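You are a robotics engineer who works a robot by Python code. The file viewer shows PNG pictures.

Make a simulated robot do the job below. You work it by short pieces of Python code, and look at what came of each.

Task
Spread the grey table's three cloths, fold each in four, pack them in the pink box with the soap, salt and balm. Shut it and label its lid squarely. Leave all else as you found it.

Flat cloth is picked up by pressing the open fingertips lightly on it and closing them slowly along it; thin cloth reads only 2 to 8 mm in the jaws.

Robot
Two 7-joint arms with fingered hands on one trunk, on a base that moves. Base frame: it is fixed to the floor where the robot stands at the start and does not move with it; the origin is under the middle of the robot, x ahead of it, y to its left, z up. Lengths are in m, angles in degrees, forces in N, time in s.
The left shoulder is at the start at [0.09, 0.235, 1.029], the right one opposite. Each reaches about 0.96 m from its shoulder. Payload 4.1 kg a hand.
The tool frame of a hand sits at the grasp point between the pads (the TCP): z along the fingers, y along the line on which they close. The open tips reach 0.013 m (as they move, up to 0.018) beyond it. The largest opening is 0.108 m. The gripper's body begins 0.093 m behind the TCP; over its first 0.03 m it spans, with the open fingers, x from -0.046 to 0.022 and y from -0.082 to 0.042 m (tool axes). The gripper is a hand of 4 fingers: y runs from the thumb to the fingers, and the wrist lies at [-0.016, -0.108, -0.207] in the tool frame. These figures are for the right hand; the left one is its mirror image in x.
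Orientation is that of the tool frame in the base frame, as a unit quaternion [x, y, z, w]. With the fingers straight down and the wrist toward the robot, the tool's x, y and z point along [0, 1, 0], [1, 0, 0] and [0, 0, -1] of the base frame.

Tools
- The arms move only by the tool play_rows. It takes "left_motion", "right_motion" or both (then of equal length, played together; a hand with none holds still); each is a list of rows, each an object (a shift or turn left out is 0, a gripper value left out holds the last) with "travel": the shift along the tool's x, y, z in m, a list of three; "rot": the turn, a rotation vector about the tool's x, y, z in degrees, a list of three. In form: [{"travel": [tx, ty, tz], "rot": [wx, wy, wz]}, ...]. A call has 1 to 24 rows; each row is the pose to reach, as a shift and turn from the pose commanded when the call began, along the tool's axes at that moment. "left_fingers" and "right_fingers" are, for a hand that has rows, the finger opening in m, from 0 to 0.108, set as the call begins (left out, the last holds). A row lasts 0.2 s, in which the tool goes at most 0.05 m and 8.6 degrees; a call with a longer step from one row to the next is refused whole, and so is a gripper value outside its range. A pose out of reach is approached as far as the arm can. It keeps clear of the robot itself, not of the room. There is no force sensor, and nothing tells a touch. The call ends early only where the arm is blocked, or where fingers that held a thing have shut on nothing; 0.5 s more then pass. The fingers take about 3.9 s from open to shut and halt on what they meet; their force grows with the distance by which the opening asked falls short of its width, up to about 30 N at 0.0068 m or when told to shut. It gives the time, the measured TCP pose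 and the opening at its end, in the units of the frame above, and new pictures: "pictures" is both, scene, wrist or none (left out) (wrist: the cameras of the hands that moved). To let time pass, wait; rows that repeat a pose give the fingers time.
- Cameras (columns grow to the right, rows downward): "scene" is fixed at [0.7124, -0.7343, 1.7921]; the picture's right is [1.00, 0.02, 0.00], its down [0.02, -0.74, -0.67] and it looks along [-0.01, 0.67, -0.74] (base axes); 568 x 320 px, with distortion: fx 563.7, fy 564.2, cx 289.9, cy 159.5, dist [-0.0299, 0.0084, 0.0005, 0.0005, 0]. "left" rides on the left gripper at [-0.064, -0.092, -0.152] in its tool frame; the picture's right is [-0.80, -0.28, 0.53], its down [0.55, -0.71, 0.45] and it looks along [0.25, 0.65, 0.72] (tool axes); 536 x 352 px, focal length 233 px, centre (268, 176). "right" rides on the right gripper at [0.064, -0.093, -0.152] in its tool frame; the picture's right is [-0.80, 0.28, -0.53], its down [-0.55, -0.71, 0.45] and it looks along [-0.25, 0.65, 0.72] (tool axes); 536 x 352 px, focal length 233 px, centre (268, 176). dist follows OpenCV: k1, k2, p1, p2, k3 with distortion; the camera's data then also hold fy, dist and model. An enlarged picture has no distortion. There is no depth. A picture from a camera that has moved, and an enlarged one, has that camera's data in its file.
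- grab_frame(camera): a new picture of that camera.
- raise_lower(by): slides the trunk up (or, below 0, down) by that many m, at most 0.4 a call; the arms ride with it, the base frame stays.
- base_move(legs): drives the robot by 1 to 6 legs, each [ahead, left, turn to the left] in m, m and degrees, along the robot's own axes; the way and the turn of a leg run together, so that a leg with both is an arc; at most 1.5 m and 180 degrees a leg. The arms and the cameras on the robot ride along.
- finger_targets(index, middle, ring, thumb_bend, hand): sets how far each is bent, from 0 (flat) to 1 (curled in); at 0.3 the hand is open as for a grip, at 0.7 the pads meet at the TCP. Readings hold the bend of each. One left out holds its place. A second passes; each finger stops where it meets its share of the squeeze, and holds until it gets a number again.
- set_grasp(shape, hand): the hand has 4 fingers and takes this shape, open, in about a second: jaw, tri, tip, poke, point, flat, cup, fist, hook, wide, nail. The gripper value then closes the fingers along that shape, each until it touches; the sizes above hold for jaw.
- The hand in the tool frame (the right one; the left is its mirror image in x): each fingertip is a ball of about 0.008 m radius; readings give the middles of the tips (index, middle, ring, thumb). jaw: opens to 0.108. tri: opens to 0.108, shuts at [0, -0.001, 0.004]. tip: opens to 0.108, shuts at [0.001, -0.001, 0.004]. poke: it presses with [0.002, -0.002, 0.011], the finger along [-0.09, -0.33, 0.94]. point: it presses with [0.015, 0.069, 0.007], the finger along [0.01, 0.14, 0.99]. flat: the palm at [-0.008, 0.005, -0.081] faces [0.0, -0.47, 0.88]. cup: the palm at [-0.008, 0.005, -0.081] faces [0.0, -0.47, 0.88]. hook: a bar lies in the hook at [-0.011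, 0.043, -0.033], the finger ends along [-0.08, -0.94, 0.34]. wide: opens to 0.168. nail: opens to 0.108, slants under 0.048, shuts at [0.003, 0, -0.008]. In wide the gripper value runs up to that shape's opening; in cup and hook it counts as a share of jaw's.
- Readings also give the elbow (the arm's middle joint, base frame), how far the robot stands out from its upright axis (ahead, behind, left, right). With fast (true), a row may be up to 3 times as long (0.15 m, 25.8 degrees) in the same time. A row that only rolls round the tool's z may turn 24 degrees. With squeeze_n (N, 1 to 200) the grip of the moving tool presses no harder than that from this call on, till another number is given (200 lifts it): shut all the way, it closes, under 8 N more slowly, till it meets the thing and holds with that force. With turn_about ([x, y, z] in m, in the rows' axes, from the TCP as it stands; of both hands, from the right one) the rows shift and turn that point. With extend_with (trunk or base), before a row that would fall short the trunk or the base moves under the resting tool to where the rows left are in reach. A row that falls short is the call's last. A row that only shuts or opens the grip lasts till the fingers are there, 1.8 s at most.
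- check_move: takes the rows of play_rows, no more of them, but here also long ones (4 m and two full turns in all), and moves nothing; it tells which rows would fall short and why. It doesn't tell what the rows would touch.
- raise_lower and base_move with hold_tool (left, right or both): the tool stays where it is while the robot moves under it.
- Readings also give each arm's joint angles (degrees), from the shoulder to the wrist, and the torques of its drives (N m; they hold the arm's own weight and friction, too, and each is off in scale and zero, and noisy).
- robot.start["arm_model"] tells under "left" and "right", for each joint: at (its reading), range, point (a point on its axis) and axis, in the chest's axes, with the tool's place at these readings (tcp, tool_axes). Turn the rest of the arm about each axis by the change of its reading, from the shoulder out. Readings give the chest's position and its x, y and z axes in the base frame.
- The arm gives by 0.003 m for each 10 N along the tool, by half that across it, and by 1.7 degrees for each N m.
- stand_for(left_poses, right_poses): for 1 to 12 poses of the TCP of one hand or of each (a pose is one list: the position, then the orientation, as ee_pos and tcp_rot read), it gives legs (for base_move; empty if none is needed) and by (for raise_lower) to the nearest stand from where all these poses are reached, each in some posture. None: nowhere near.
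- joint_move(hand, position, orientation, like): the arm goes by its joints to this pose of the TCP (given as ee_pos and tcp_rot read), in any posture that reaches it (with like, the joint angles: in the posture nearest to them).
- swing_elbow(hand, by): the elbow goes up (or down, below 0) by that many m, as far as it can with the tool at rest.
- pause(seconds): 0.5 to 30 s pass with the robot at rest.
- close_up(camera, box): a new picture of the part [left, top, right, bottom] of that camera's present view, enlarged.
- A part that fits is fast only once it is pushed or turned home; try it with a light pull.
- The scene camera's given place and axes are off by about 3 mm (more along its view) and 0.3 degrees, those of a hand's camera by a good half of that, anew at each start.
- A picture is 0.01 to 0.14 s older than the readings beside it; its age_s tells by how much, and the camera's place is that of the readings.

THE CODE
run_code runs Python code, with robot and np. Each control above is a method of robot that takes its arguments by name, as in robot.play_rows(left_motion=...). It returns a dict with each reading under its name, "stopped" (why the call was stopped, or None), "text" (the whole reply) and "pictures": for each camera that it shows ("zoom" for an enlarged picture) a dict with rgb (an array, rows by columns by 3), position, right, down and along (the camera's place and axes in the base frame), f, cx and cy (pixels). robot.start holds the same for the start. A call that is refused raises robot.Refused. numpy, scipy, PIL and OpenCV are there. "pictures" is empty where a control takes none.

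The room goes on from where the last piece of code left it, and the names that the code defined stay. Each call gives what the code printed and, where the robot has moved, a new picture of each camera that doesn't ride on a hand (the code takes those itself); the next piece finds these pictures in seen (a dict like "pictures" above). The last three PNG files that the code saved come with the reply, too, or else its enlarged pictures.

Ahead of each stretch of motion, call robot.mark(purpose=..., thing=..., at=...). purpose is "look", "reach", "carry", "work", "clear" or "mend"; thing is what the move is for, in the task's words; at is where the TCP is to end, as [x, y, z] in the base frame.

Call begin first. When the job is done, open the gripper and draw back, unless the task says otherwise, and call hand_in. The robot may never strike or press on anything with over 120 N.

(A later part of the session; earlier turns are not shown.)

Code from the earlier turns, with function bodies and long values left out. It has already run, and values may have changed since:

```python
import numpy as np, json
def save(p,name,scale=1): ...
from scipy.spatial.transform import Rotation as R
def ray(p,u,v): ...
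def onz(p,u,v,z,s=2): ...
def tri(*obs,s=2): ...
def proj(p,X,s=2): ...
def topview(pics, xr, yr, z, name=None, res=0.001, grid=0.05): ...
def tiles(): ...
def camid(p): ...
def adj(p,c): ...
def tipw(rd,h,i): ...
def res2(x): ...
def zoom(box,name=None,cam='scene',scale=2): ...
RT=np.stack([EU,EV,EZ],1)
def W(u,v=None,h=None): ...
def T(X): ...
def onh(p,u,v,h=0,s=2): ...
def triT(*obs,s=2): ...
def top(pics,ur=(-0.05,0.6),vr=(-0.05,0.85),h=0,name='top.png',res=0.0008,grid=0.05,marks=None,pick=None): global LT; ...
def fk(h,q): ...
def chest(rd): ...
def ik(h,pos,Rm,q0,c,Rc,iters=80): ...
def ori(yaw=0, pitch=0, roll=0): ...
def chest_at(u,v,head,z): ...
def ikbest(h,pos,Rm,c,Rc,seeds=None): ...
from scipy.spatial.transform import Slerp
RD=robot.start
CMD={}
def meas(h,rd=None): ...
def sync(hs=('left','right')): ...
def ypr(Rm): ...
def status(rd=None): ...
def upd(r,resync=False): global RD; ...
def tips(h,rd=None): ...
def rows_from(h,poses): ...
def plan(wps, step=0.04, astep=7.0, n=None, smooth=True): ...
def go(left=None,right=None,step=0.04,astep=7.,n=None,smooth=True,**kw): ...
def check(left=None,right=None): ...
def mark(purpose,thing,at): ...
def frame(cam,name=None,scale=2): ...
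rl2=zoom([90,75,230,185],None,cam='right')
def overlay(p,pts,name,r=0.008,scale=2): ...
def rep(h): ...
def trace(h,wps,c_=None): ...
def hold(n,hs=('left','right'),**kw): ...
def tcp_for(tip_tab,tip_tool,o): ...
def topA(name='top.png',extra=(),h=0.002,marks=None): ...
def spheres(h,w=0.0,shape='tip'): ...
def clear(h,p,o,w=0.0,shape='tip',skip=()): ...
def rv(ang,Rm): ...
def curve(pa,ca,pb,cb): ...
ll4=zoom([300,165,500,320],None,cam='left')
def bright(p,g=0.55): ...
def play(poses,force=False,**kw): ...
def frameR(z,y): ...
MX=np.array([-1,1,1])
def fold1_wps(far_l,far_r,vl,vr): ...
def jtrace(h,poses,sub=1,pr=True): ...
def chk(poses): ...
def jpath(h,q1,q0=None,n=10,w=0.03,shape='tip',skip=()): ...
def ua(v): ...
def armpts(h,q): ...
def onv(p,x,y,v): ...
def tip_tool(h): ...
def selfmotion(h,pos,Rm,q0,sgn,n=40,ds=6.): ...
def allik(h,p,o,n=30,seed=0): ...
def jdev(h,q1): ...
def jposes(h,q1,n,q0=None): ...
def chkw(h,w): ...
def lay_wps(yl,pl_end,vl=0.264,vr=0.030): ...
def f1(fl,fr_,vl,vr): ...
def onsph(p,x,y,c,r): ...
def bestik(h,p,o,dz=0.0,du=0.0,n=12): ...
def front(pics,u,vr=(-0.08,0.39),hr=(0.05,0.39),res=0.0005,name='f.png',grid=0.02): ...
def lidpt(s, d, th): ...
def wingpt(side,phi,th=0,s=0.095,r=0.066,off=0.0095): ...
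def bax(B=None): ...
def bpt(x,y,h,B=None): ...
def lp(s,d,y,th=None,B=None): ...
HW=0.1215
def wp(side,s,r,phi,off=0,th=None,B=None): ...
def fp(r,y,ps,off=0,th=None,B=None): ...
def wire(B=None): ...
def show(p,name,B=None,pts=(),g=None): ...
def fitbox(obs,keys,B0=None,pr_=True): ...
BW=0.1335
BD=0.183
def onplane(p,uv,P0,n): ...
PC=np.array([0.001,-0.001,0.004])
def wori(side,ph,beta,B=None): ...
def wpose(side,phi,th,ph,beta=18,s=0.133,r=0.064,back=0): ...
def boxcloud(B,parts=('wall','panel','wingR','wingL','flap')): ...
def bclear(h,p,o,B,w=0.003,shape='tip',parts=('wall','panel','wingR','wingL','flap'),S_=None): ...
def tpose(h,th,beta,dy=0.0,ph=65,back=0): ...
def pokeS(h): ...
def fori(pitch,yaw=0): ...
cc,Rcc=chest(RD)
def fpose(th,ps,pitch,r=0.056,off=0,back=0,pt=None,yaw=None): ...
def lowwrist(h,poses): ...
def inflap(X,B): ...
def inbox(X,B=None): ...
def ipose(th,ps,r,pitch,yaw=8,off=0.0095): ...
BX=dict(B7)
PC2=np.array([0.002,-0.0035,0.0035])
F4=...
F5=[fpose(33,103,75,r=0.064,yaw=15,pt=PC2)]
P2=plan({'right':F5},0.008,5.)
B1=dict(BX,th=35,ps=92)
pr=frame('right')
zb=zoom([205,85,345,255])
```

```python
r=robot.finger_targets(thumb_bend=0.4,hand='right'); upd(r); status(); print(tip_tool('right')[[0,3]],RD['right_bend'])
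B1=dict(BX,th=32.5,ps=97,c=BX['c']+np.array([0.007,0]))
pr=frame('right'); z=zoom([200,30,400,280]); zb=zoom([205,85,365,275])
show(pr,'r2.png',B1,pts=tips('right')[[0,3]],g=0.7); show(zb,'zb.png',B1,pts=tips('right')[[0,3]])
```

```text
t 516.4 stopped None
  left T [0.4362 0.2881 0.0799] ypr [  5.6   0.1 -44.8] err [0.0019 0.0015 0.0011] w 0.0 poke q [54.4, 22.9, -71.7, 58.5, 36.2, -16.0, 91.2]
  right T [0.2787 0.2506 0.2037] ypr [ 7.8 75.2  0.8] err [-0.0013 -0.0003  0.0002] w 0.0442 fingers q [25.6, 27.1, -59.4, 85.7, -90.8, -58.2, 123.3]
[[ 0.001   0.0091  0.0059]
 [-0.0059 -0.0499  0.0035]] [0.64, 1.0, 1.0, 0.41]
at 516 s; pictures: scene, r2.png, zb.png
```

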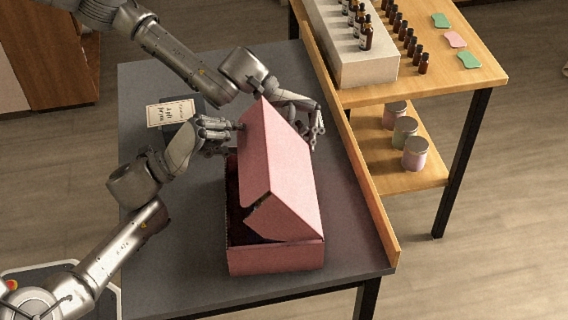

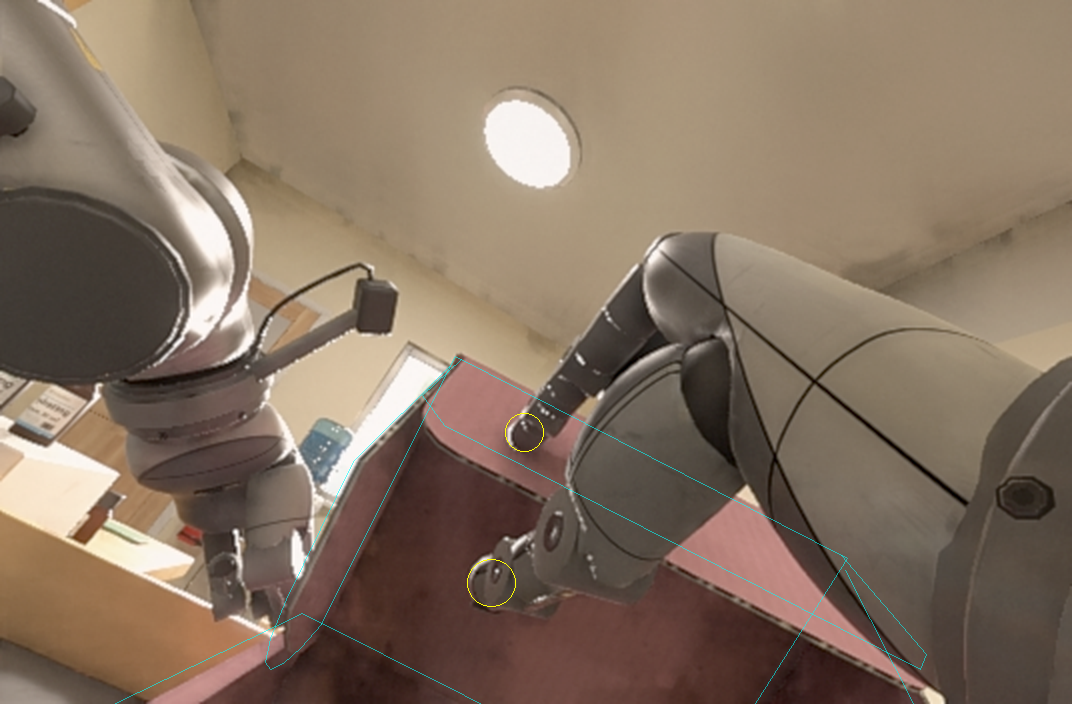

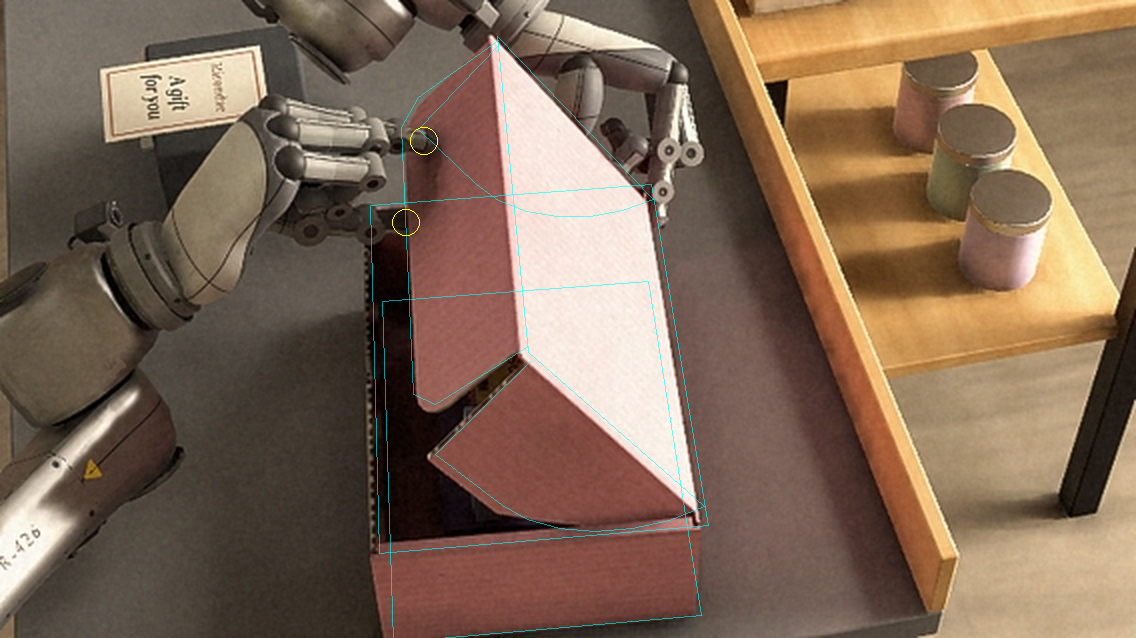

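```python
obs=[(zb,lambda B:lp(0.1785,0,-HW,B=B),(520,354)),(zb,lambda B:lp(0.1785,0,HW,B=B),(493,38)),(zb,lambda B:wp('right',0.1425,0.085,B['fr'],B=B),(429,458)),
(zb,lambda B:fp(0.08,-0.095,B['ps'],B=B),(417,400)),(zb,lambda B:fp(0.058,-0.1175,B['ps'],B=B),(443,406)),(zb,lambda B:bpt(-BD,-BW,0.096,B),(371,553)),(zb,lambda B:bpt(0,-BW,0.096,B),(702,526)),(zb,lambda B:bpt(0,-BW,0,B),(694,616)),(zb,lambda B:bpt(-BD,BW,0.096,B),(365,208)),
(pr,lambda B:lp(0.1785,0,HW,B=B),(460,355)),(pr,lambda B:fp(0.08,0.095,B['ps'],B=B),(445,446)),(pr,lambda B:bpt(0,BW,0.096,B),(277,630))]
B8=fitbox(obs,['c','yaw','th','fr','ps'],dict(BX,th=32,ps=102))
for X in tips('right')[[0,3]]: print('r,off,y',inflap(X,B8),inbox(X,B8))
print(inbox(tips('left')[0],B8))
BX=dict(B8); YF=float(inflap(tips('right')[0],B8)[2]); IT=np.array([0.001,0.0091,0.0059])
show(pr,'r2.png',B8,pts=tips('right')[[0,3]],g=0.7); show(zb,'zb.png',B8,pts=tips('right')[[0,3]])
```

```text
{'c': array([0.4163, 0.1626]), 'yaw': np.float64(-6.7615), 'th': np.float64(32.3546), 'fr': np.float64(87.2837), 'fl': np.int64(87), 'ps': np.float64(103.3703)}
[[0.1, 0.3], [-1.5, -0.4], [-0.9, 0.1], [-0.3, -4.2], [1.1, -0.5], [1.9, 0.3], [-1.3, -0.0], [-0.2, 0.0], [0.6, 0.3], [-1.2, -0.8], [4.3, 1.7], [15.3, -7.9]]
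r,off,y [0.056  0.0068 0.0742] [-0.1395  0.0742  0.211 ]
r,off,y [ 0.1069 -0.0218  0.0631] [-0.1545  0.0631  0.1545]
[0.0044 0.123  0.0797]
at 516 s; pictures: r2.png, zb.png
```

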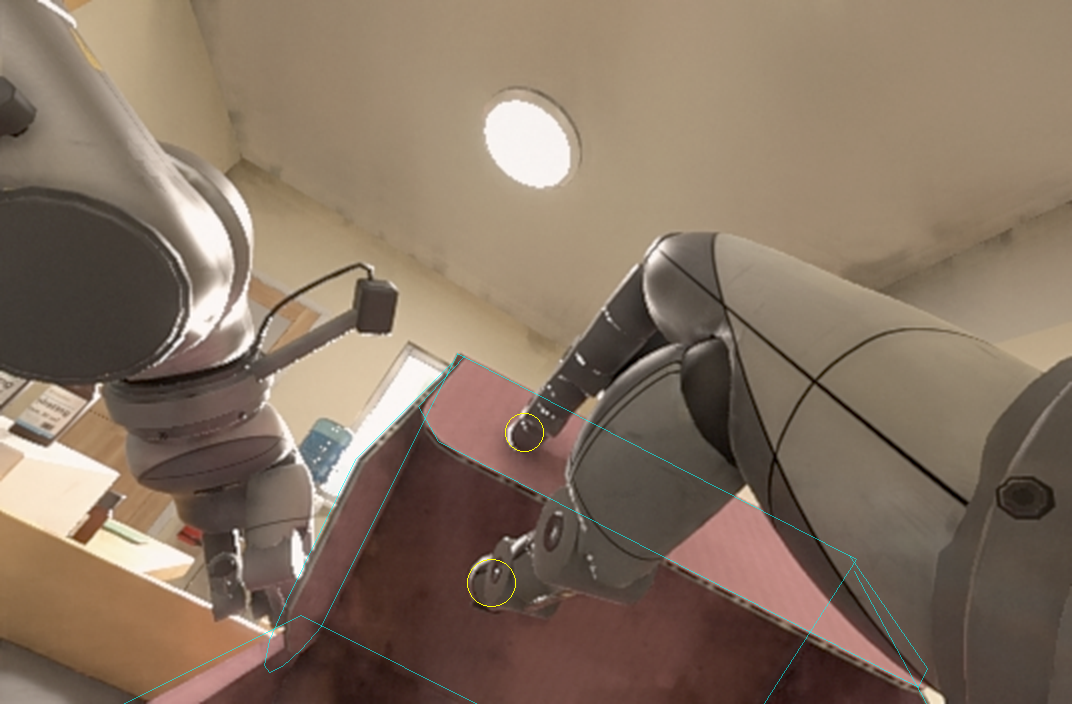

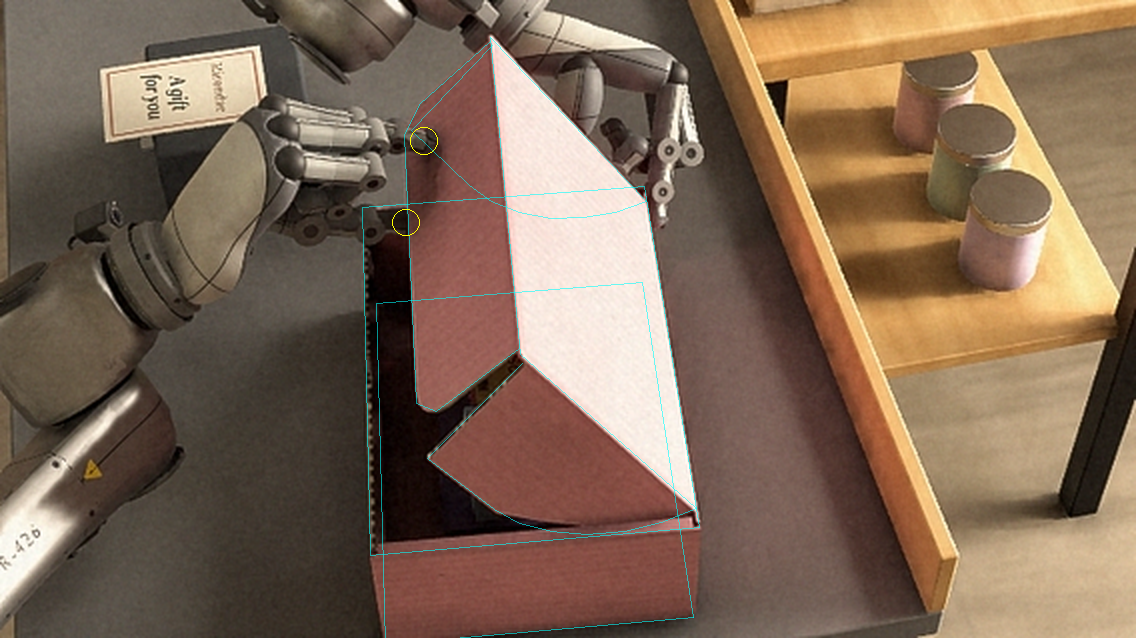

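```python
SL=0.115; YL=0.075
def lpose(th,o,s=SL,y=YL,off=0.008,pt=None): return (tcp_for(lp(s,-off,y,th=th),PKL2 if pt is None else pt,o),o)
PKL2=np.array([-0.0014,0.002,0.0035])
oc=CMD['left'][1]; res=[]
SS=pokeS('left')[1:]
for yaw in (-20,-35,-50,-65,-80):
  for pitch in (-10,0,10,20,30):
    for roll in (-40,-25,-10,0):
        o=ori(yaw,pitch,roll); c=min(bclear('left',*lpose(th,o),dict(BX,th=th,ps=105),S_=SS,parts=('panel',))[0][0] for th in (34,60))
        res.append((round(np.degrees(R.from_matrix(oc.T@o).magnitude())),yaw,pitch,roll,c))
print([x for x in sorted(res) if x[4]>=0.004][:8])
```

```text
[(43, -35, -10, -40, 0.005), (48, -35, -10, -25, 0.005), (56, -50, 0, -40, 0.011), (56, -50, 10, -40, 0.007), (56, -35, -10, -10, 0.004), (57, -50, -10, -40, 0.016), (59, -50, 0, -25, 0.006), (61, -50, -10, -25, 0.015)]
at 516 s; pictures: none, as the robot has not moved
```

```python
oL=ori(-50,0,-35); slL=Slerp([0,1],R.from_matrix([oc,oL])); oo=lambda a: slL(a).as_matrix()
Lm=[(tcp_for(bpt(0.016,0.124,0.10),PKL2,oo(0.1)),oo(0.1)),(tcp_for(bpt(0.0,0.11,0.165),PKL2,oo(0.6)),oo(0.6)),lpose(33,oL,off=0.02),lpose(33,oL,off=0.007)]
for w_ in Lm: print(w_[0].round(3),bclear('left',*w_,BX,S_=pokeS('left'))[:2])
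def ipose(th,ps,r,pitch,yaw=15,off=0.0058): return fpose(th,ps,pitch,r=r,off=off,pt=IT,yaw=yaw)
Rt=[ipose(40,108,0.053,66),ipose(49,111,0.048,57),ipose(58,112,0.044,50),ipose(66,112,0.042,46),ipose(72,108,0.040,44)]
Lt=[lpose(t,oL,off=0.005) for t in (40,49,58,66,72)]
RS=spheres('right',0.0,'tip'); RS[0,3]=0.006; RS[1]=(0.002,0.016,-0.014,0.0095); RS[4]=(-0.006,-0.05,0.0035,0.009); RS[5]=(-0.005,-0.058,-0.016,0.011); RS[6]=(-0.004,-0.06,-0.042,0.013)
for w_,t,p in zip(Rt,(40,49,58,66,72),(108,111,112,112,108)): print(w_[0].round(3),bclear('right',*w_,dict(BX,th=t,ps=p),S_=RS,parts=('wall',)),bclear('right',*w_,dict(BX,th=t,ps=p),S_=RS[1:],parts=('flap','panel')))
rc=(T(CMD['right'][0]),CMD['right'][1])
P2=plan({'left':Lm+Lt,'right':[rc]*4+Rt},0.025); print(len(P2['left']),chk(P2),lowwrist('right',P2['right']),lowwrist('left',P2['left']))
```

```text
[0.445 0.287 0.102] [(0.011, 'panel', 0), (0.011, 'wall', 0)]
[0.429 0.276 0.167] [(0.03, 'panel', 0), (0.032, 'wingL', 0)]
[0.381 0.246 0.205] [(0.011, 'panel', 0), (0.018, 'wingL', 6)]
[0.37  0.247 0.198] [(-0.002, 'panel', 0), (0.006, 'wingL', 6)]
[0.269 0.251 0.184] [(0.03, 'wall', 5)] [(0.015, 'flap', 0), (0.044, 'panel', 0)]
[0.26  0.252 0.165] [(0.015, 'wall', 4)] [(0.013, 'flap', 0), (0.031, 'panel', 1)]
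[0.251 0.253 0.145] [(0.01, 'wall', 4)] [(0.009, 'flap', 0), (0.017, 'panel', 1)]
[0.246 0.254 0.124] [(0.017, 'wall', 4)] [(0.005, 'flap', 0), (0.008, 'panel', 1)]
[0.24  0.254 0.109] [(0.009, 'wall', 0)] [(0.004, 'flap', 0), (0.006, 'panel', 1)]
14 every row is in reach [0.096 0.15  0.044] [0.252 0.381 0.169]
at 516 s; pictures: scene
```

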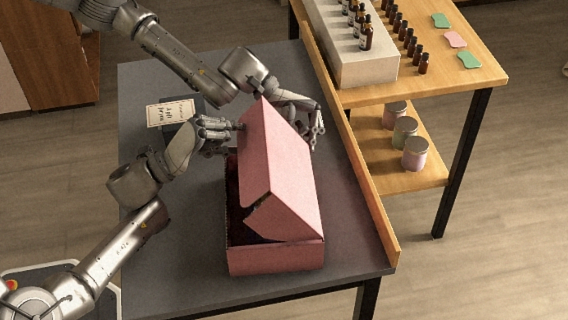

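```python
mark('reach','lid',Lm[-1][0])
r=go(left=Lm,step=[0.02,0.03,0.025,0.012]); 
mark('work','lid',Lt[2][0])
r=go(left=Lt[:3],right=Rt[:3],step=0.012,astep=5.); status(); print(tip_tool('right')[[0,3]],tip_tool('left')[0])
B1=dict(BX,th=57,ps=110)
pr=frame('right'); pl=frame('left'); z=zoom([200,30,400,280]); zb=zoom([205,85,365,275])
show(pl,'l2.png',B1,g=0.8); show(pr,'r2.png',B1,pts=tips('right')[[0,3]],g=0.7); show(zb,'zb.png',B1,pts=tips('right')[[0,3]])
```

```text
t 520.8 stopped None
  left T [0.3326 0.2522 0.1632] ypr [-49.9  -0.2 -34.6] err [0.0006 0.0004 0.0005] w 0.0 poke q [83.8, 24.4, -123.9, 50.3, 15.4, 42.6, 120.3]
  right T [0.2496 0.2534 0.1431] ypr [ 8.5 50.2  0. ] err [-0.0018  0.0001 -0.0015] w 0.039 fingers q [19.3, 25.5, -57.8, 97.7, -60.4, -51.7, 93.4]
[[ 0.0029  0.002   0.0043]
 [-0.0064 -0.0523  0.0027]] [-0.0021  0.0015  0.0036]
at 521 s; pictures: scene, l2.png, r2.png, zb.png
```

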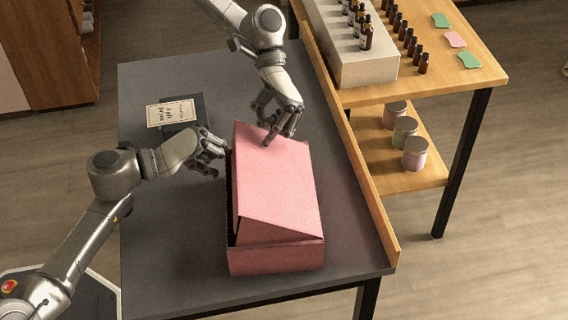

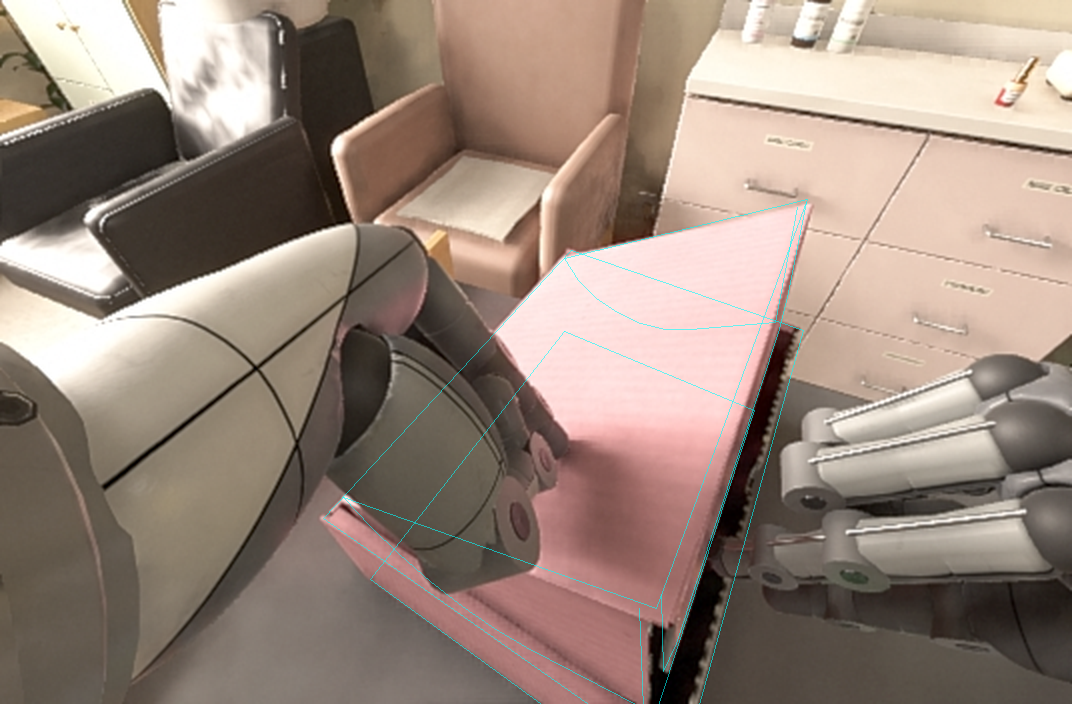

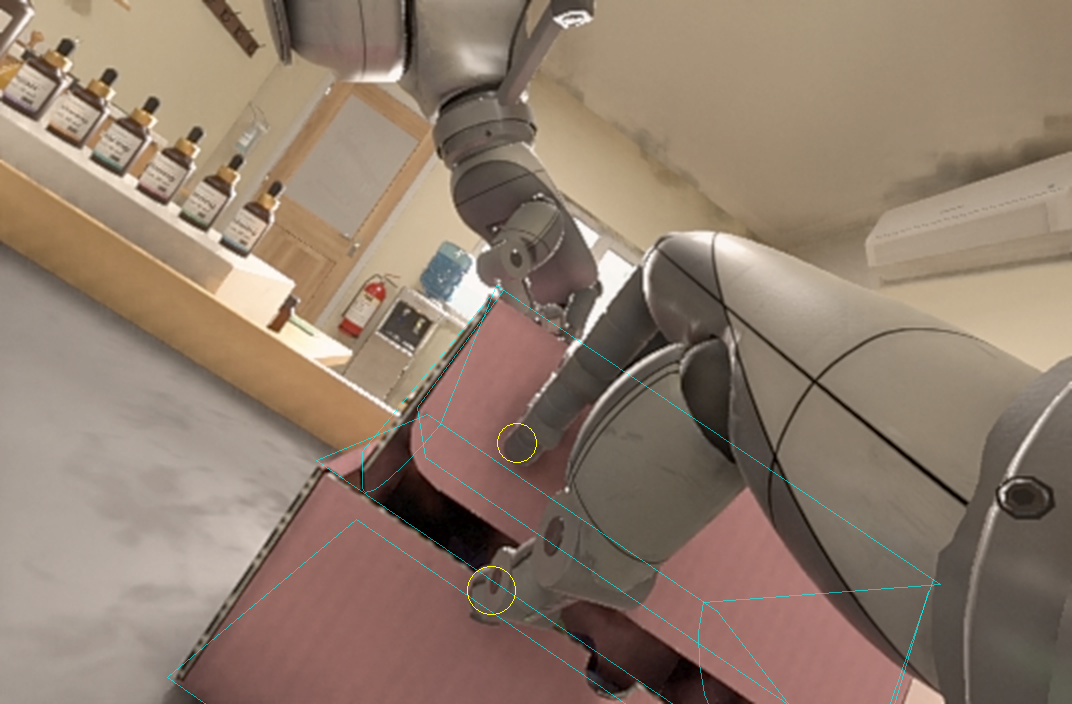

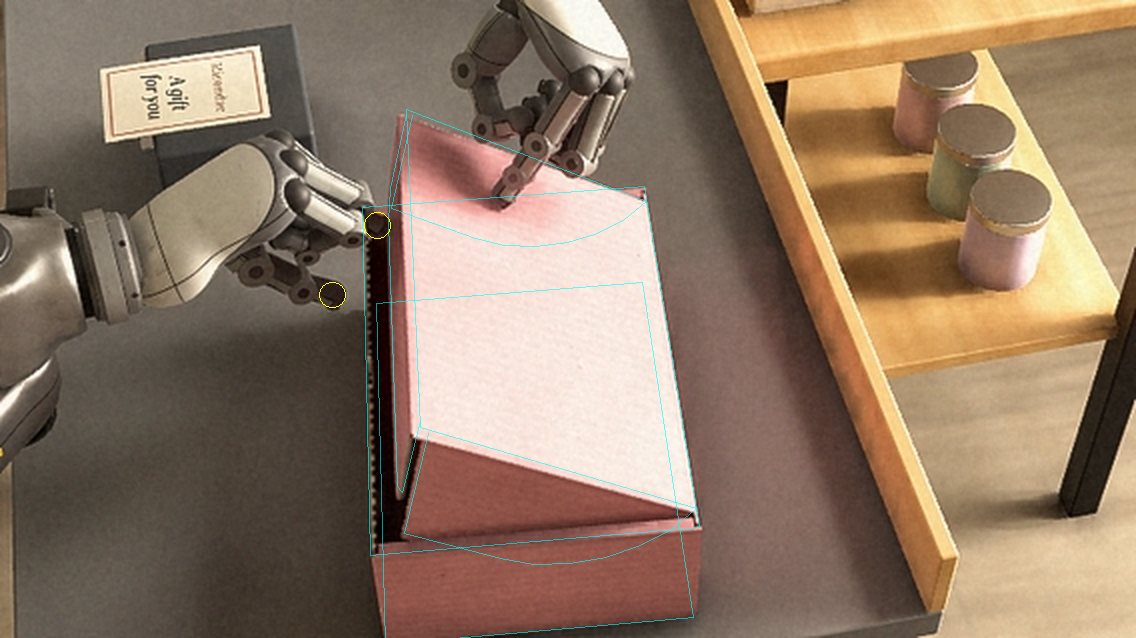

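```python
print(inflap(tips('right')[0],dict(BX,th=59,ps=107)),inbox(tips('right')[0]))
IT=np.array([0.0029,0.002,0.0043])
Rt2=[ipose(63,113,0.045,49),ipose(70,112,0.042,46)]
Lt2=[lpose(t,oL,off=0.005) for t in (62,69)]
for w_ in Rt2: print(w_[0].round(4))
r=go(left=Lt2,right=Rt2,step=0.007,astep=5.); status(); print(tip_tool('right')[[0,3]],tip_tool('left')[0],inbox(tips('right')[0]))
B1=dict(BX,th=70,ps=107)
pr=frame('right'); pl=frame('left'); zb=zoom([205,85,365,275])
show(pl,'l2.png',B1,g=0.8); show(pr,'r2.png',B1,pts=tips('right')[[0,3]],g=0.7); show(zb,'zb.png',B1,pts=tips('right')[[0,3]])
```

```text
[0.0489 0.008  0.0745] [-0.1726  0.0745  0.1419]
[0.2541 0.2526 0.1334]
[0.2501 0.2531 0.1159]
t 522.2 stopped None
  left T [0.3223 0.2535 0.1446] ypr [-50.    0.  -34.6] err [0.0009 0.0004 0.0012] w 0.0 poke q [82.0, 24.8, -122.9, 52.1, 14.8, 40.4, 118.6]
  right T [0.2477 0.2534 0.1135] ypr [ 8.3 45.7  0.1] err [-0.0024  0.0004 -0.0024] w 0.038 fingers q [19.2, 25.0, -58.8, 95.7, -56.6, -51.8, 92.2]
[[ 0.0029  0.0014  0.0023]
 [-0.0064 -0.0523  0.0027]] [-0.0019 -0.0003  0.0026] [-0.1763  0.0738  0.1129]
at 522 s; pictures: scene, l2.png, r2.png, zb.png
```

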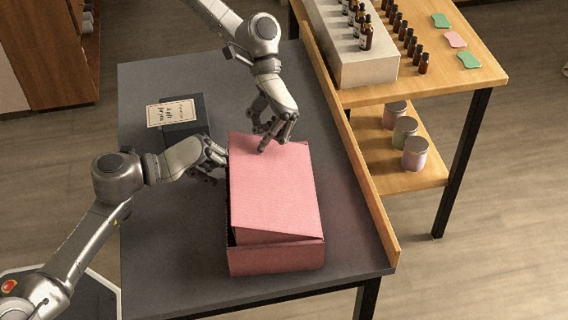

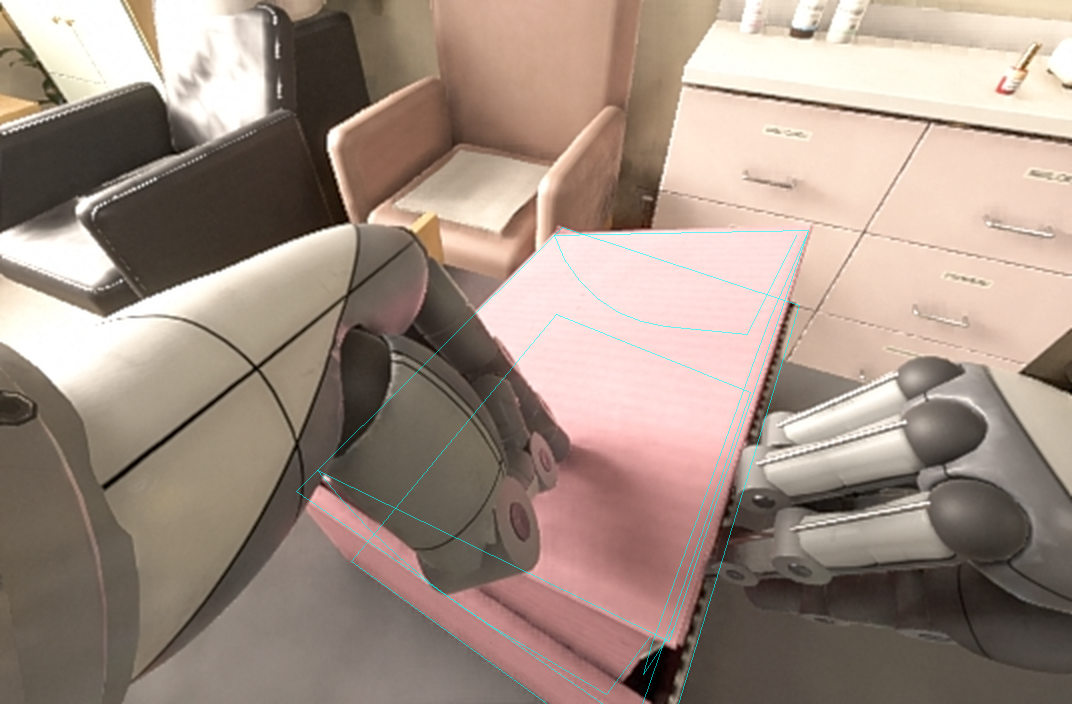

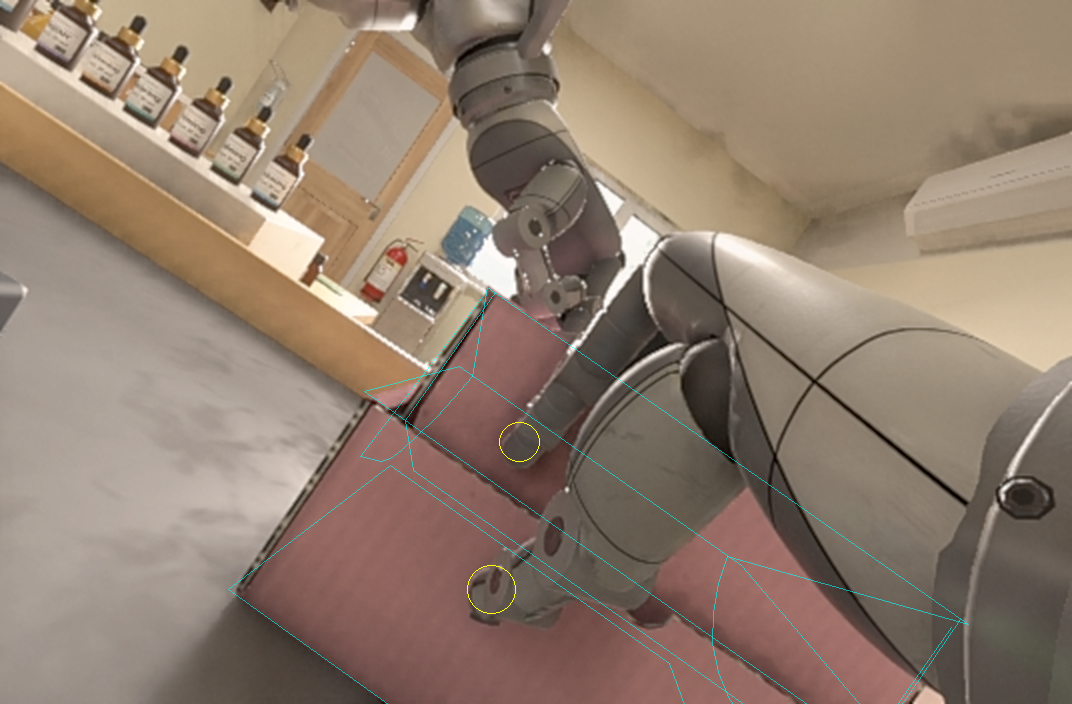

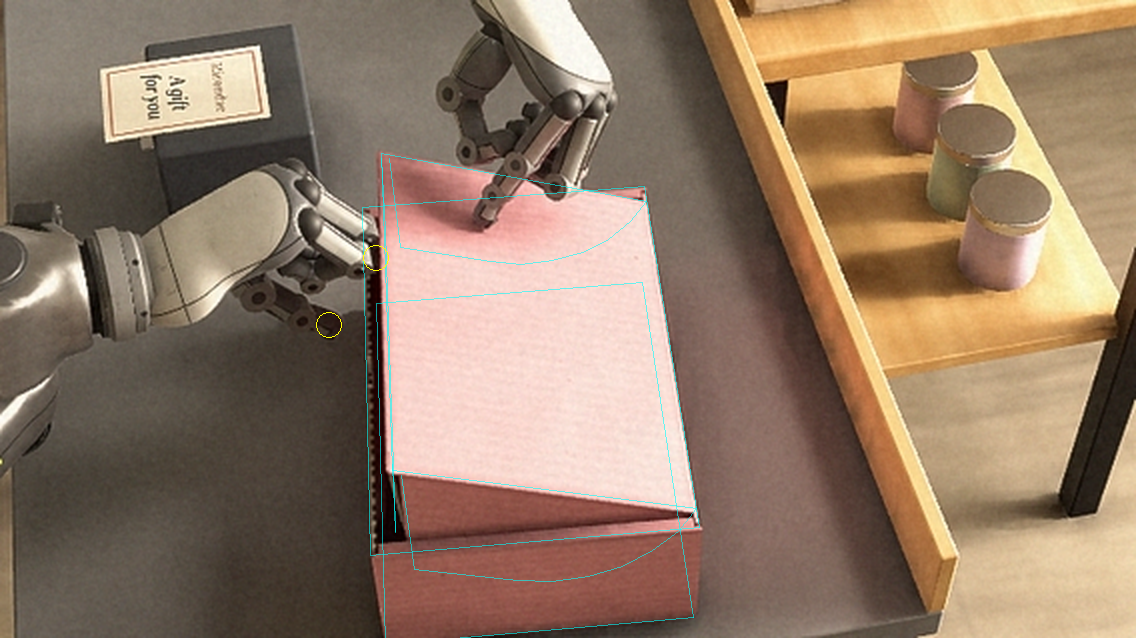

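```python
pR=T(CMD['right'][0]); oR=CMD['right'][1]; eu,ev=bax(); up=np.array([0,0,1.])
Rr=[(pR-0.018*eu+0.004*up,oR),(pR-0.035*eu+0.02*up-0.01*ev,fori(42,15)),(pR-0.045*eu+0.04*up-0.025*ev,fori(38,15)),(pR-0.05*eu+0.055*up-0.04*ev,fori(35,15))]
Lc=[lpose(t,oL,off=0.005) for t in (70,77,84,90)]
for w_ in Lc[-1:]: print(bclear('left',*w_,dict(BX,th=90,ps=90),S_=pokeS('left')[1:]))
mark('work','lid',Lc[-1][0])
r=go(left=Lc,right=Rr,step=0.012,astep=5.); status(); print(tip_tool('left')[0],inbox(tips('left')[0]))
B1=dict(BX,th=90,ps=90)
pr=frame('right'); pl=frame('left'); zb=zoom([205,85,365,275])
show(pl,'l2.png',B1,g=0.8); show(pr,'r2.png',B1,g=0.7); save(zb,'zb.png',2)
```

```text
[(0.009, 'panel', 0), (0.016, 'wall', 17), (0.016, 'wingL', 17), (0.056, 'flap', 5), (0.184, 'wingR', 0)]
t 524.3 stopped None
  left T [0.3124 0.2551 0.1029] ypr [-49.9  -0.2 -34.6] err [0.0004 0.0009 0.0003] w 0.0 poke q [77.8, 22.9, -122.5, 49.4, 14.9, 39.8, 116.0]
  right T [0.1956 0.2186 0.1702] ypr [ 8.4 35.2  0.1] err [-0.0002 -0.0007 -0.0007] w 0.0393 fingers q [18.1, 31.3, -58.0, 119.2, -34.2, -65.8, 71.4]
[-0.0019 -0.0003  0.0026] [-0.1163  0.0776  0.1018]
at 524 s; pictures: scene, l2.png, r2.png, zb.png
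```

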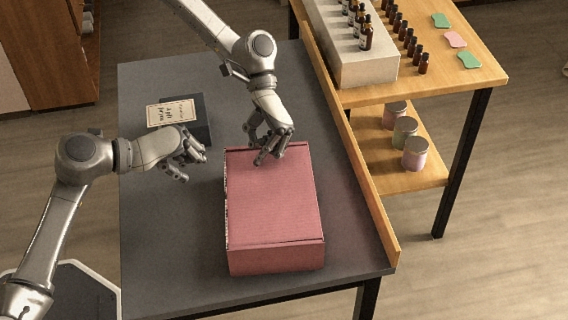

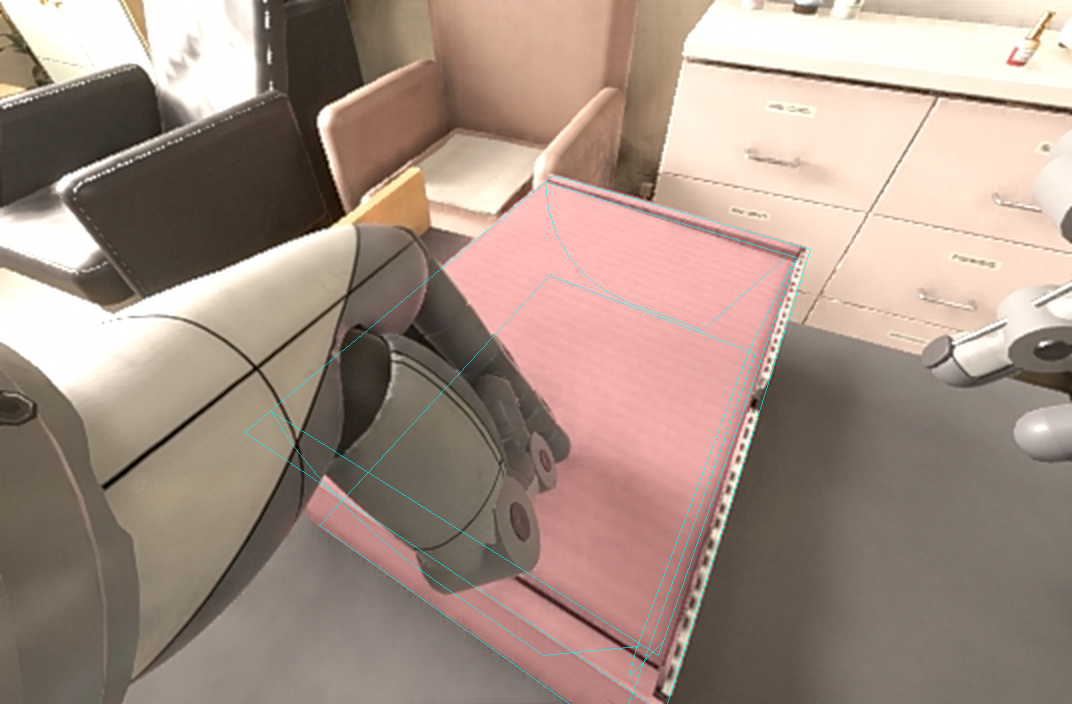

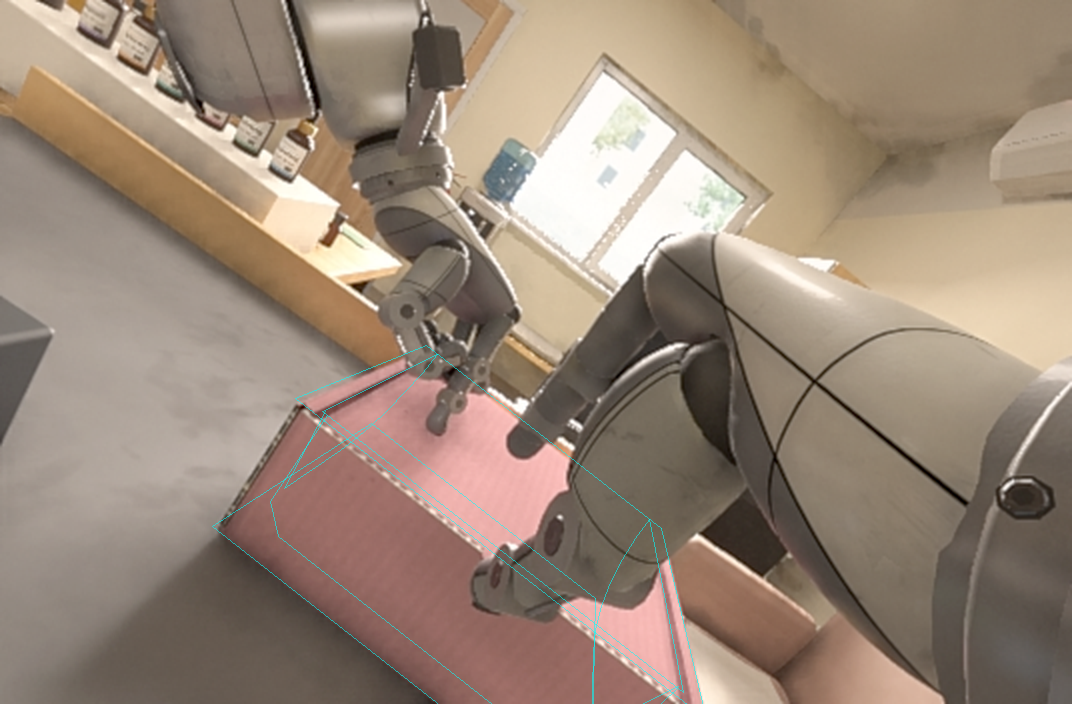

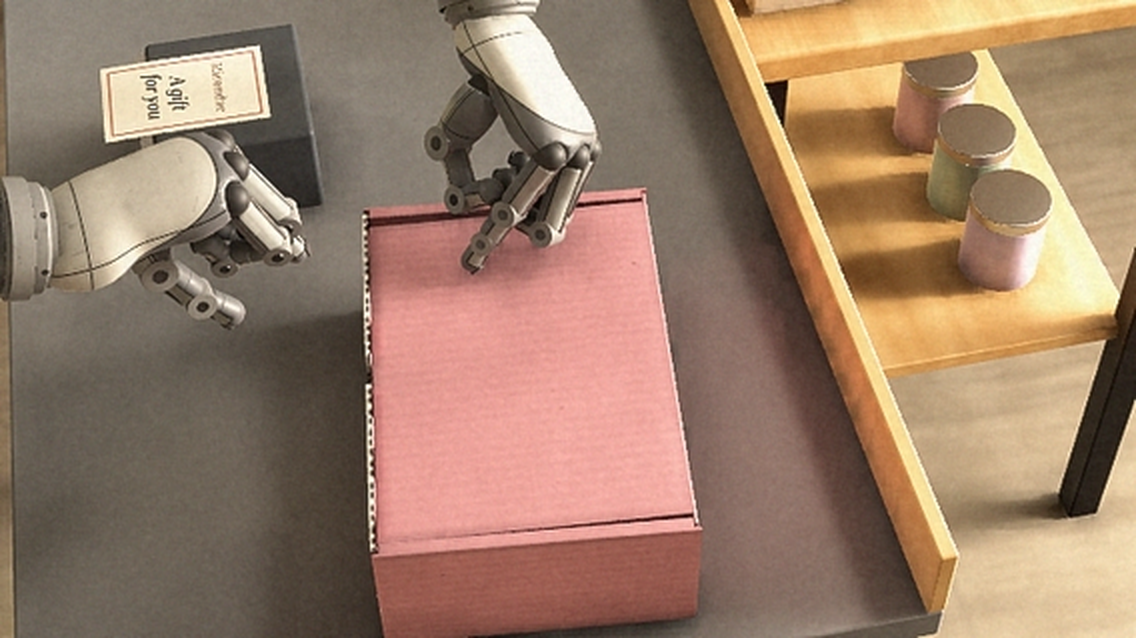

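```python
zd=zoom([135,85,225,160],'zd.png')
save(bright(rl2,0.8),'a.png',2); save(bright(ll4,0.8),'b.png',2)
print(T(rl2['position']),T(ll4['position']))
```

```text
[0.0834 0.2306 0.372 ] [0.1353 0.5551 0.3409]
at 524 s; pictures: zd.png, a.png, b.png
```

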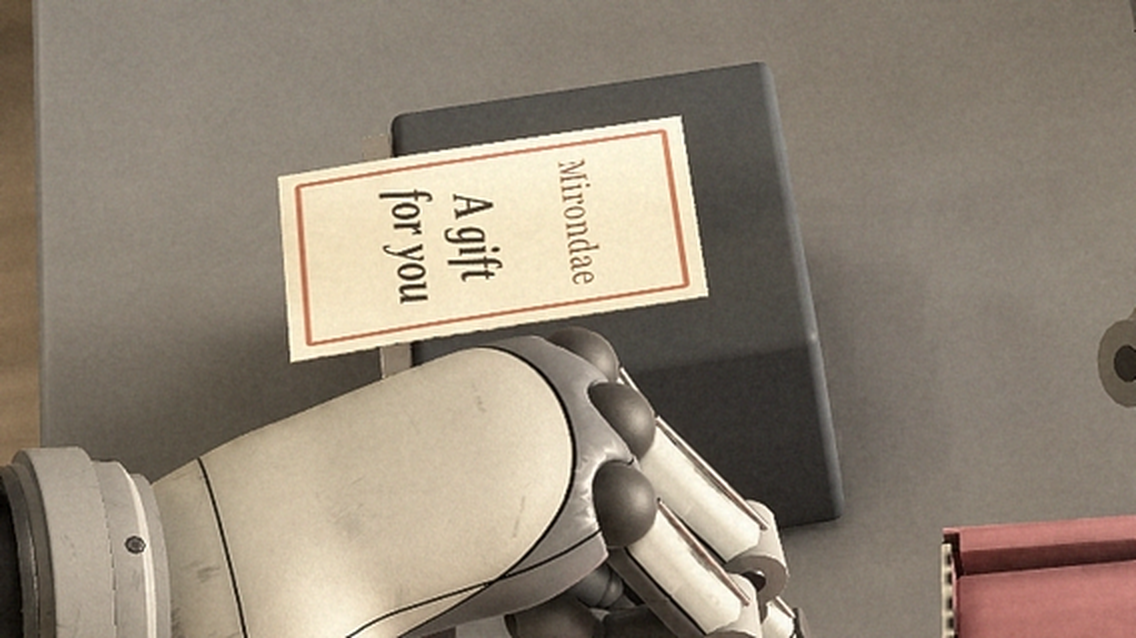

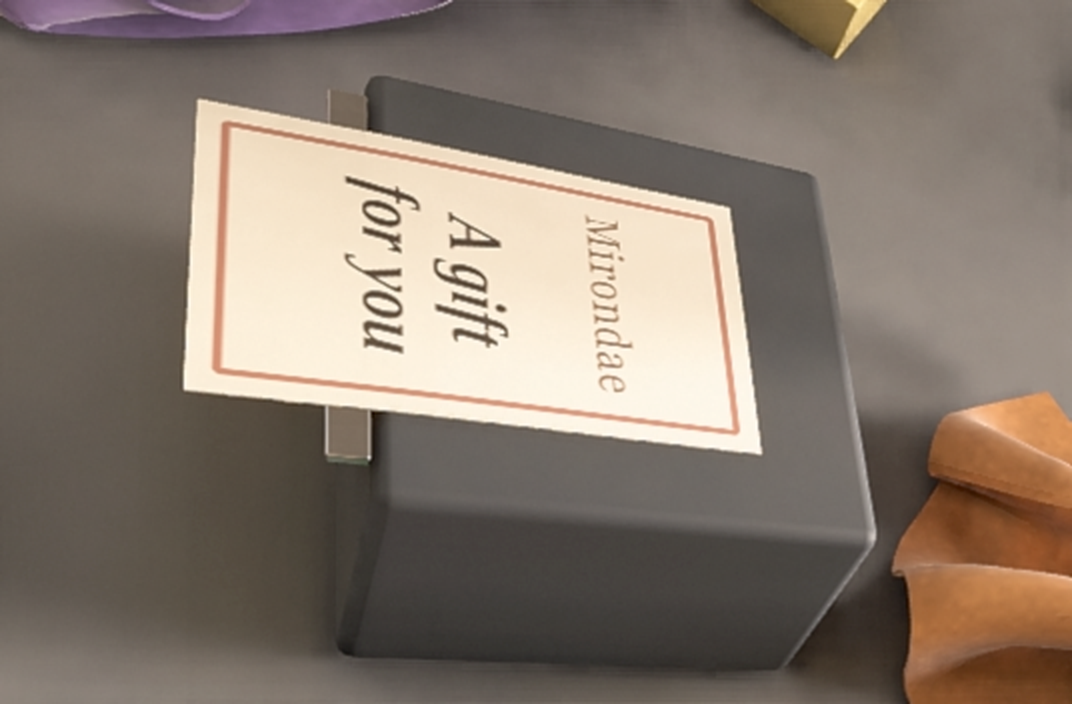

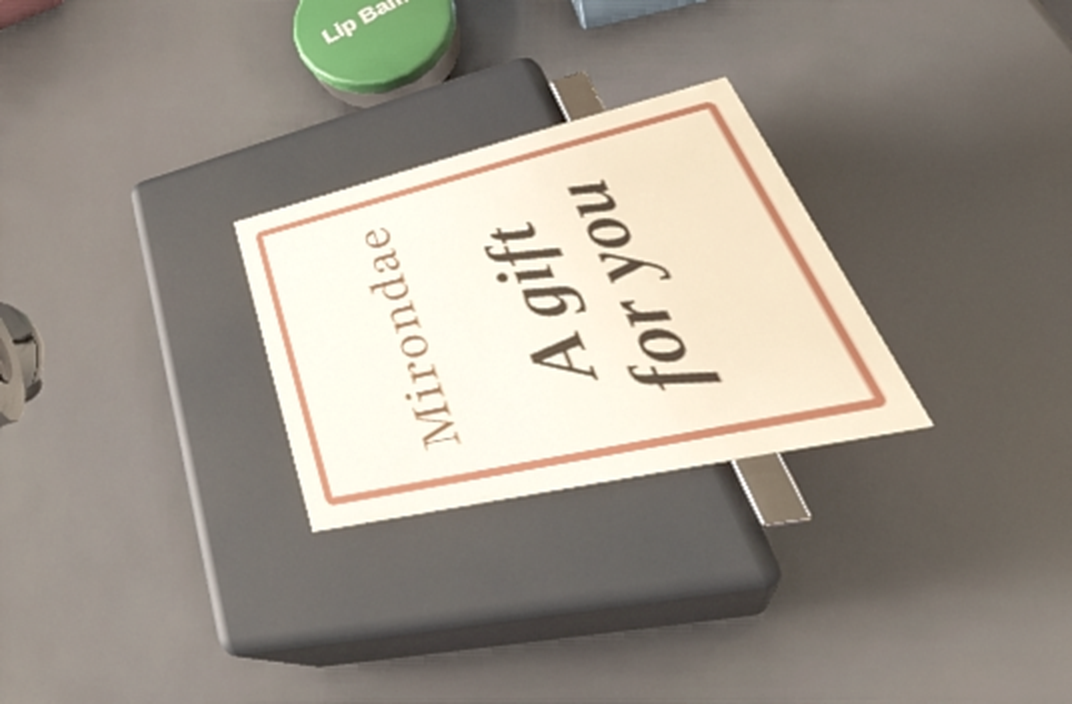

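```python
LC={}
for n,a,b,c in [('nearL',(278,178),(198,100),(933,426)),('nearR',(291,362),(184,390),(724,78)),('farL',(680,117),(729,208),(313,531)),('farR',(707,296),(762,453),(235,223))]:
    X,r_=triT((zd,*a),(rl2,*b),(ll4,*c)); LC[n]=X; print(n,X.round(4),r_, triT((rl2,*b),(ll4,*c))[0].round(4))
print('peel L',triT((rl2,329,91),(ll4,811,519)),'peel R',triT((rl2,326,459),(ll4,584,70)))
print('len',np.linalg.norm(LC['farL']-LC['nearL']),np.linalg.norm(LC['farR']-LC['nearR']),'w',np.linalg.norm(LC['farL']-LC['farR']),np.linalg.norm(LC['nearL']-LC['nearR']))
d=(LC['farL']+LC['farR']-LC['nearL']-LC['nearR'])/2; print('yaw',np.degrees(np.arctan2(d[1],d[0])),'slope',np.degrees(np.arctan2(d[2],d[0])))
```

```text
nearL [0.0832 0.513  0.0749] [0.0013, 0.0015, 0.0007] [0.0829 0.5129 0.0732]
nearR [0.0837 0.4366 0.0753] [0.0011, 0.0012, 0.0003] [0.0835 0.4362 0.0738]
farL [0.1975 0.5139 0.0748] [0.0012, 0.0013, 0.0004] [0.1977 0.5137 0.0732]
farR [0.1977 0.4376 0.0755] [0.001, 0.0011, 0.0003] [0.198  0.4372 0.074 ]
peel L (array([0.1073, 0.5249, 0.0721]), [0.0007, 0.0007]) peel R (array([0.1077, 0.4239, 0.073 ]), [0.0001, 0.0001])
len 0.11421365057699044 0.11394850866299915 w 0.07631408298432613 0.07640859229183118
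yaw 0.441844887120849 slope 0.030025213919669953
at 524 s; pictures: none, as the robot has not moved
```

```python
pL=T(CMD['left'][0])
mark('clear','lid',(0.29,0.31,0.18))
r=go(left=[(pL+np.array([0,0.003,0.025]),oL),((0.29,0.31,0.18),ori(-45,10,-28))],step=[0.012,0.035]); status()
pr=frame('right','r2.png'); pl=frame('left','l2.png'); zb=zoom([205,120,365,285],'zb.png')
LAB=np.array([0.0833+0.013,0.4748,0.0745])
for yaw,p in [(0,70),(-10,70),(-20,70),(0,65)]:
    o=ori(yaw,p,0); q=bestik('left',W(tcp_for(LAB,PC*MX,o)),o) if False else None
    way=[((0.17,0.43,0.2),ori(-25,40,-12)),((0.05,0.475,0.13),ori(yaw,p-4,0)),(tcp_for(LAB+[-0.04,0,0.004],PC*MX,o),o),(tcp_for(LAB,PC*MX,o),o)]
    o2=ori(yaw-7,p-12,0); way2=[((0.08,0.47,0.13),o),((0.17,0.33,0.19),ori(yaw-5,p-8,0)),((0.283,0.178,0.16),o2),((0.283,0.178,0.122),o2)]
    away=((0.3,-0.08,0.24),ori(45,20,20))
    P_=plan({'left':way+way2,'right':[away]*8},0.045); print(yaw,p,len(P_['left']),chk(P_)); 
    Q=jtrace('left',P_['left'],4); print(lowwrist('left',P_['left'][-3:]) if False else '')
    _,_,Pj,Aj=fk('left',Q[-1][0]); print(T(cc+Rcc@Pj[3]).round(3),T(cc+Rcc@Pj[5]).round(3),(RT.T@Rcc@Aj[5]).round(2))
```

```text
t 525.8 stopped None
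  left T [0.2896 0.3117 0.1804] ypr [-44.8  10.3 -27.5] err [-0.0004  0.0017  0.0004] w 0.0 poke q [77.6, 45.3, -108.0, 83.3, 7.3, 15.3, 107.4]
  right T [0.1949 0.2195 0.1703] ypr [ 8.4 35.2  0. ] err [-0.0008  0.0003 -0.0006] w 0.0398 fingers q [18.1, 31.3, -58.0, 119.1, -34.2, -65.7, 71.5]
0 70 36 every row is in reach
    [  75.   49. -105.   89.    9.   10.  102.] 0.000
    [ 47.  59. -75. 111.   9. -14.  79.] 0.000
    [ 18.  55. -51. 121. -15. -22.  76.] 0.000
    [ -8.  39. -36. 124. -46. -22.  76.] 0.000
    [-36.  -7. -14. 118. -48.  14.  38.] 0.000
    [-31.   0. -23. 107.  16.  31. -26.] 0.000
    [-32.  -3. -25. 125.  36.  11. -50.] 0.000
    [-24. -22. -26. 115.   1.  -3. -33.] 0.046
    [ -7. -22. -15.  93.  -7.  -0. -36.] 0.261

[-0.279  0.384  0.159] [0.052 0.359 0.085] [-0.14 -0.75  0.65]
-10 70 35 every row is in reach
    [  75.   49. -105.   89.    9.   10.  102.] 0.000
    [ 48.  59. -76. 111.   9. -14.  79.] 0.000
    [ 18.  55. -52. 120. -13. -22.  76.] 0.000
    [-11.  37. -33. 123. -46. -16.  75.] 0.000
    [-35.  -3. -14. 115. -39.  22.  32.] 0.000
    [-27.   5. -21. 105.   4.  28.  -7.] 0.000
    [-26.  -1. -26. 121.   3.   5. -14.] 0.000
    [-14. -17. -27. 108. -20.  -4.  -1.] 0.000
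    [  1. -22. -17.  85. -22.   0.  -9.] 0.146

[-0.263  0.381  0.162] [0.066 0.326 0.109] [-0.29 -0.9   0.33]
-20 70 35 every row is in reach
    [  75.   48. -105.   88.    9.   10.  103.] 0.000
    [ 50.  58. -77. 109.  11. -13.  79.] 0.000
    [ 21.  55. -53. 120. -11. -22.  75.] 0.000
    [-10.  38. -32. 122. -43. -12.  74.] 0.000
    [-33.   4. -13. 111. -37.  28.  36.] 0.000
    [-25.  10. -19. 105. -10.  30.  12.] 0.000
    [-21.   8. -27. 118. -13.   7.  12.] 0.000
    [ -6.  -3. -31. 106. -24.  -5.  18.] 0.000
    [  7. -18. -24.  83. -33.  -1.  19.] 0.000

[-0.239  0.393  0.161] [0.082 0.297 0.14 ] [-0.44 -0.89 -0.12]
0 65 35 every row is in reach
    [  75.   49. -105.   89.    9.   10.  102.] 0.000
    [ 47.  59. -75. 111.   8. -14.  79.] 0.000
    [ 17.  54. -51. 121. -15. -22.  76.] 0.000
    [ -9.  39. -37. 125. -47. -25.  77.] 0.000
    [-38.  -9. -15. 118. -48.  13.  36.] 0.000
    [-30.  -4. -20. 109.  14.  21. -25.] 0.000
    [-32. -15. -24. 125.   7.  -1. -30.] 0.000
    [-20. -22. -23. 105. -46.  -3.  12.] 0.090
    [ -2. -22.  -7.  86. -48.  -0.   0.] 0.334

[-0.276  0.387  0.158] [0.055 0.405 0.108] [-0.12 -0.99 -0.12]
at 526 s; pictures: scene, r2.png, l2.png, zb.png
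```

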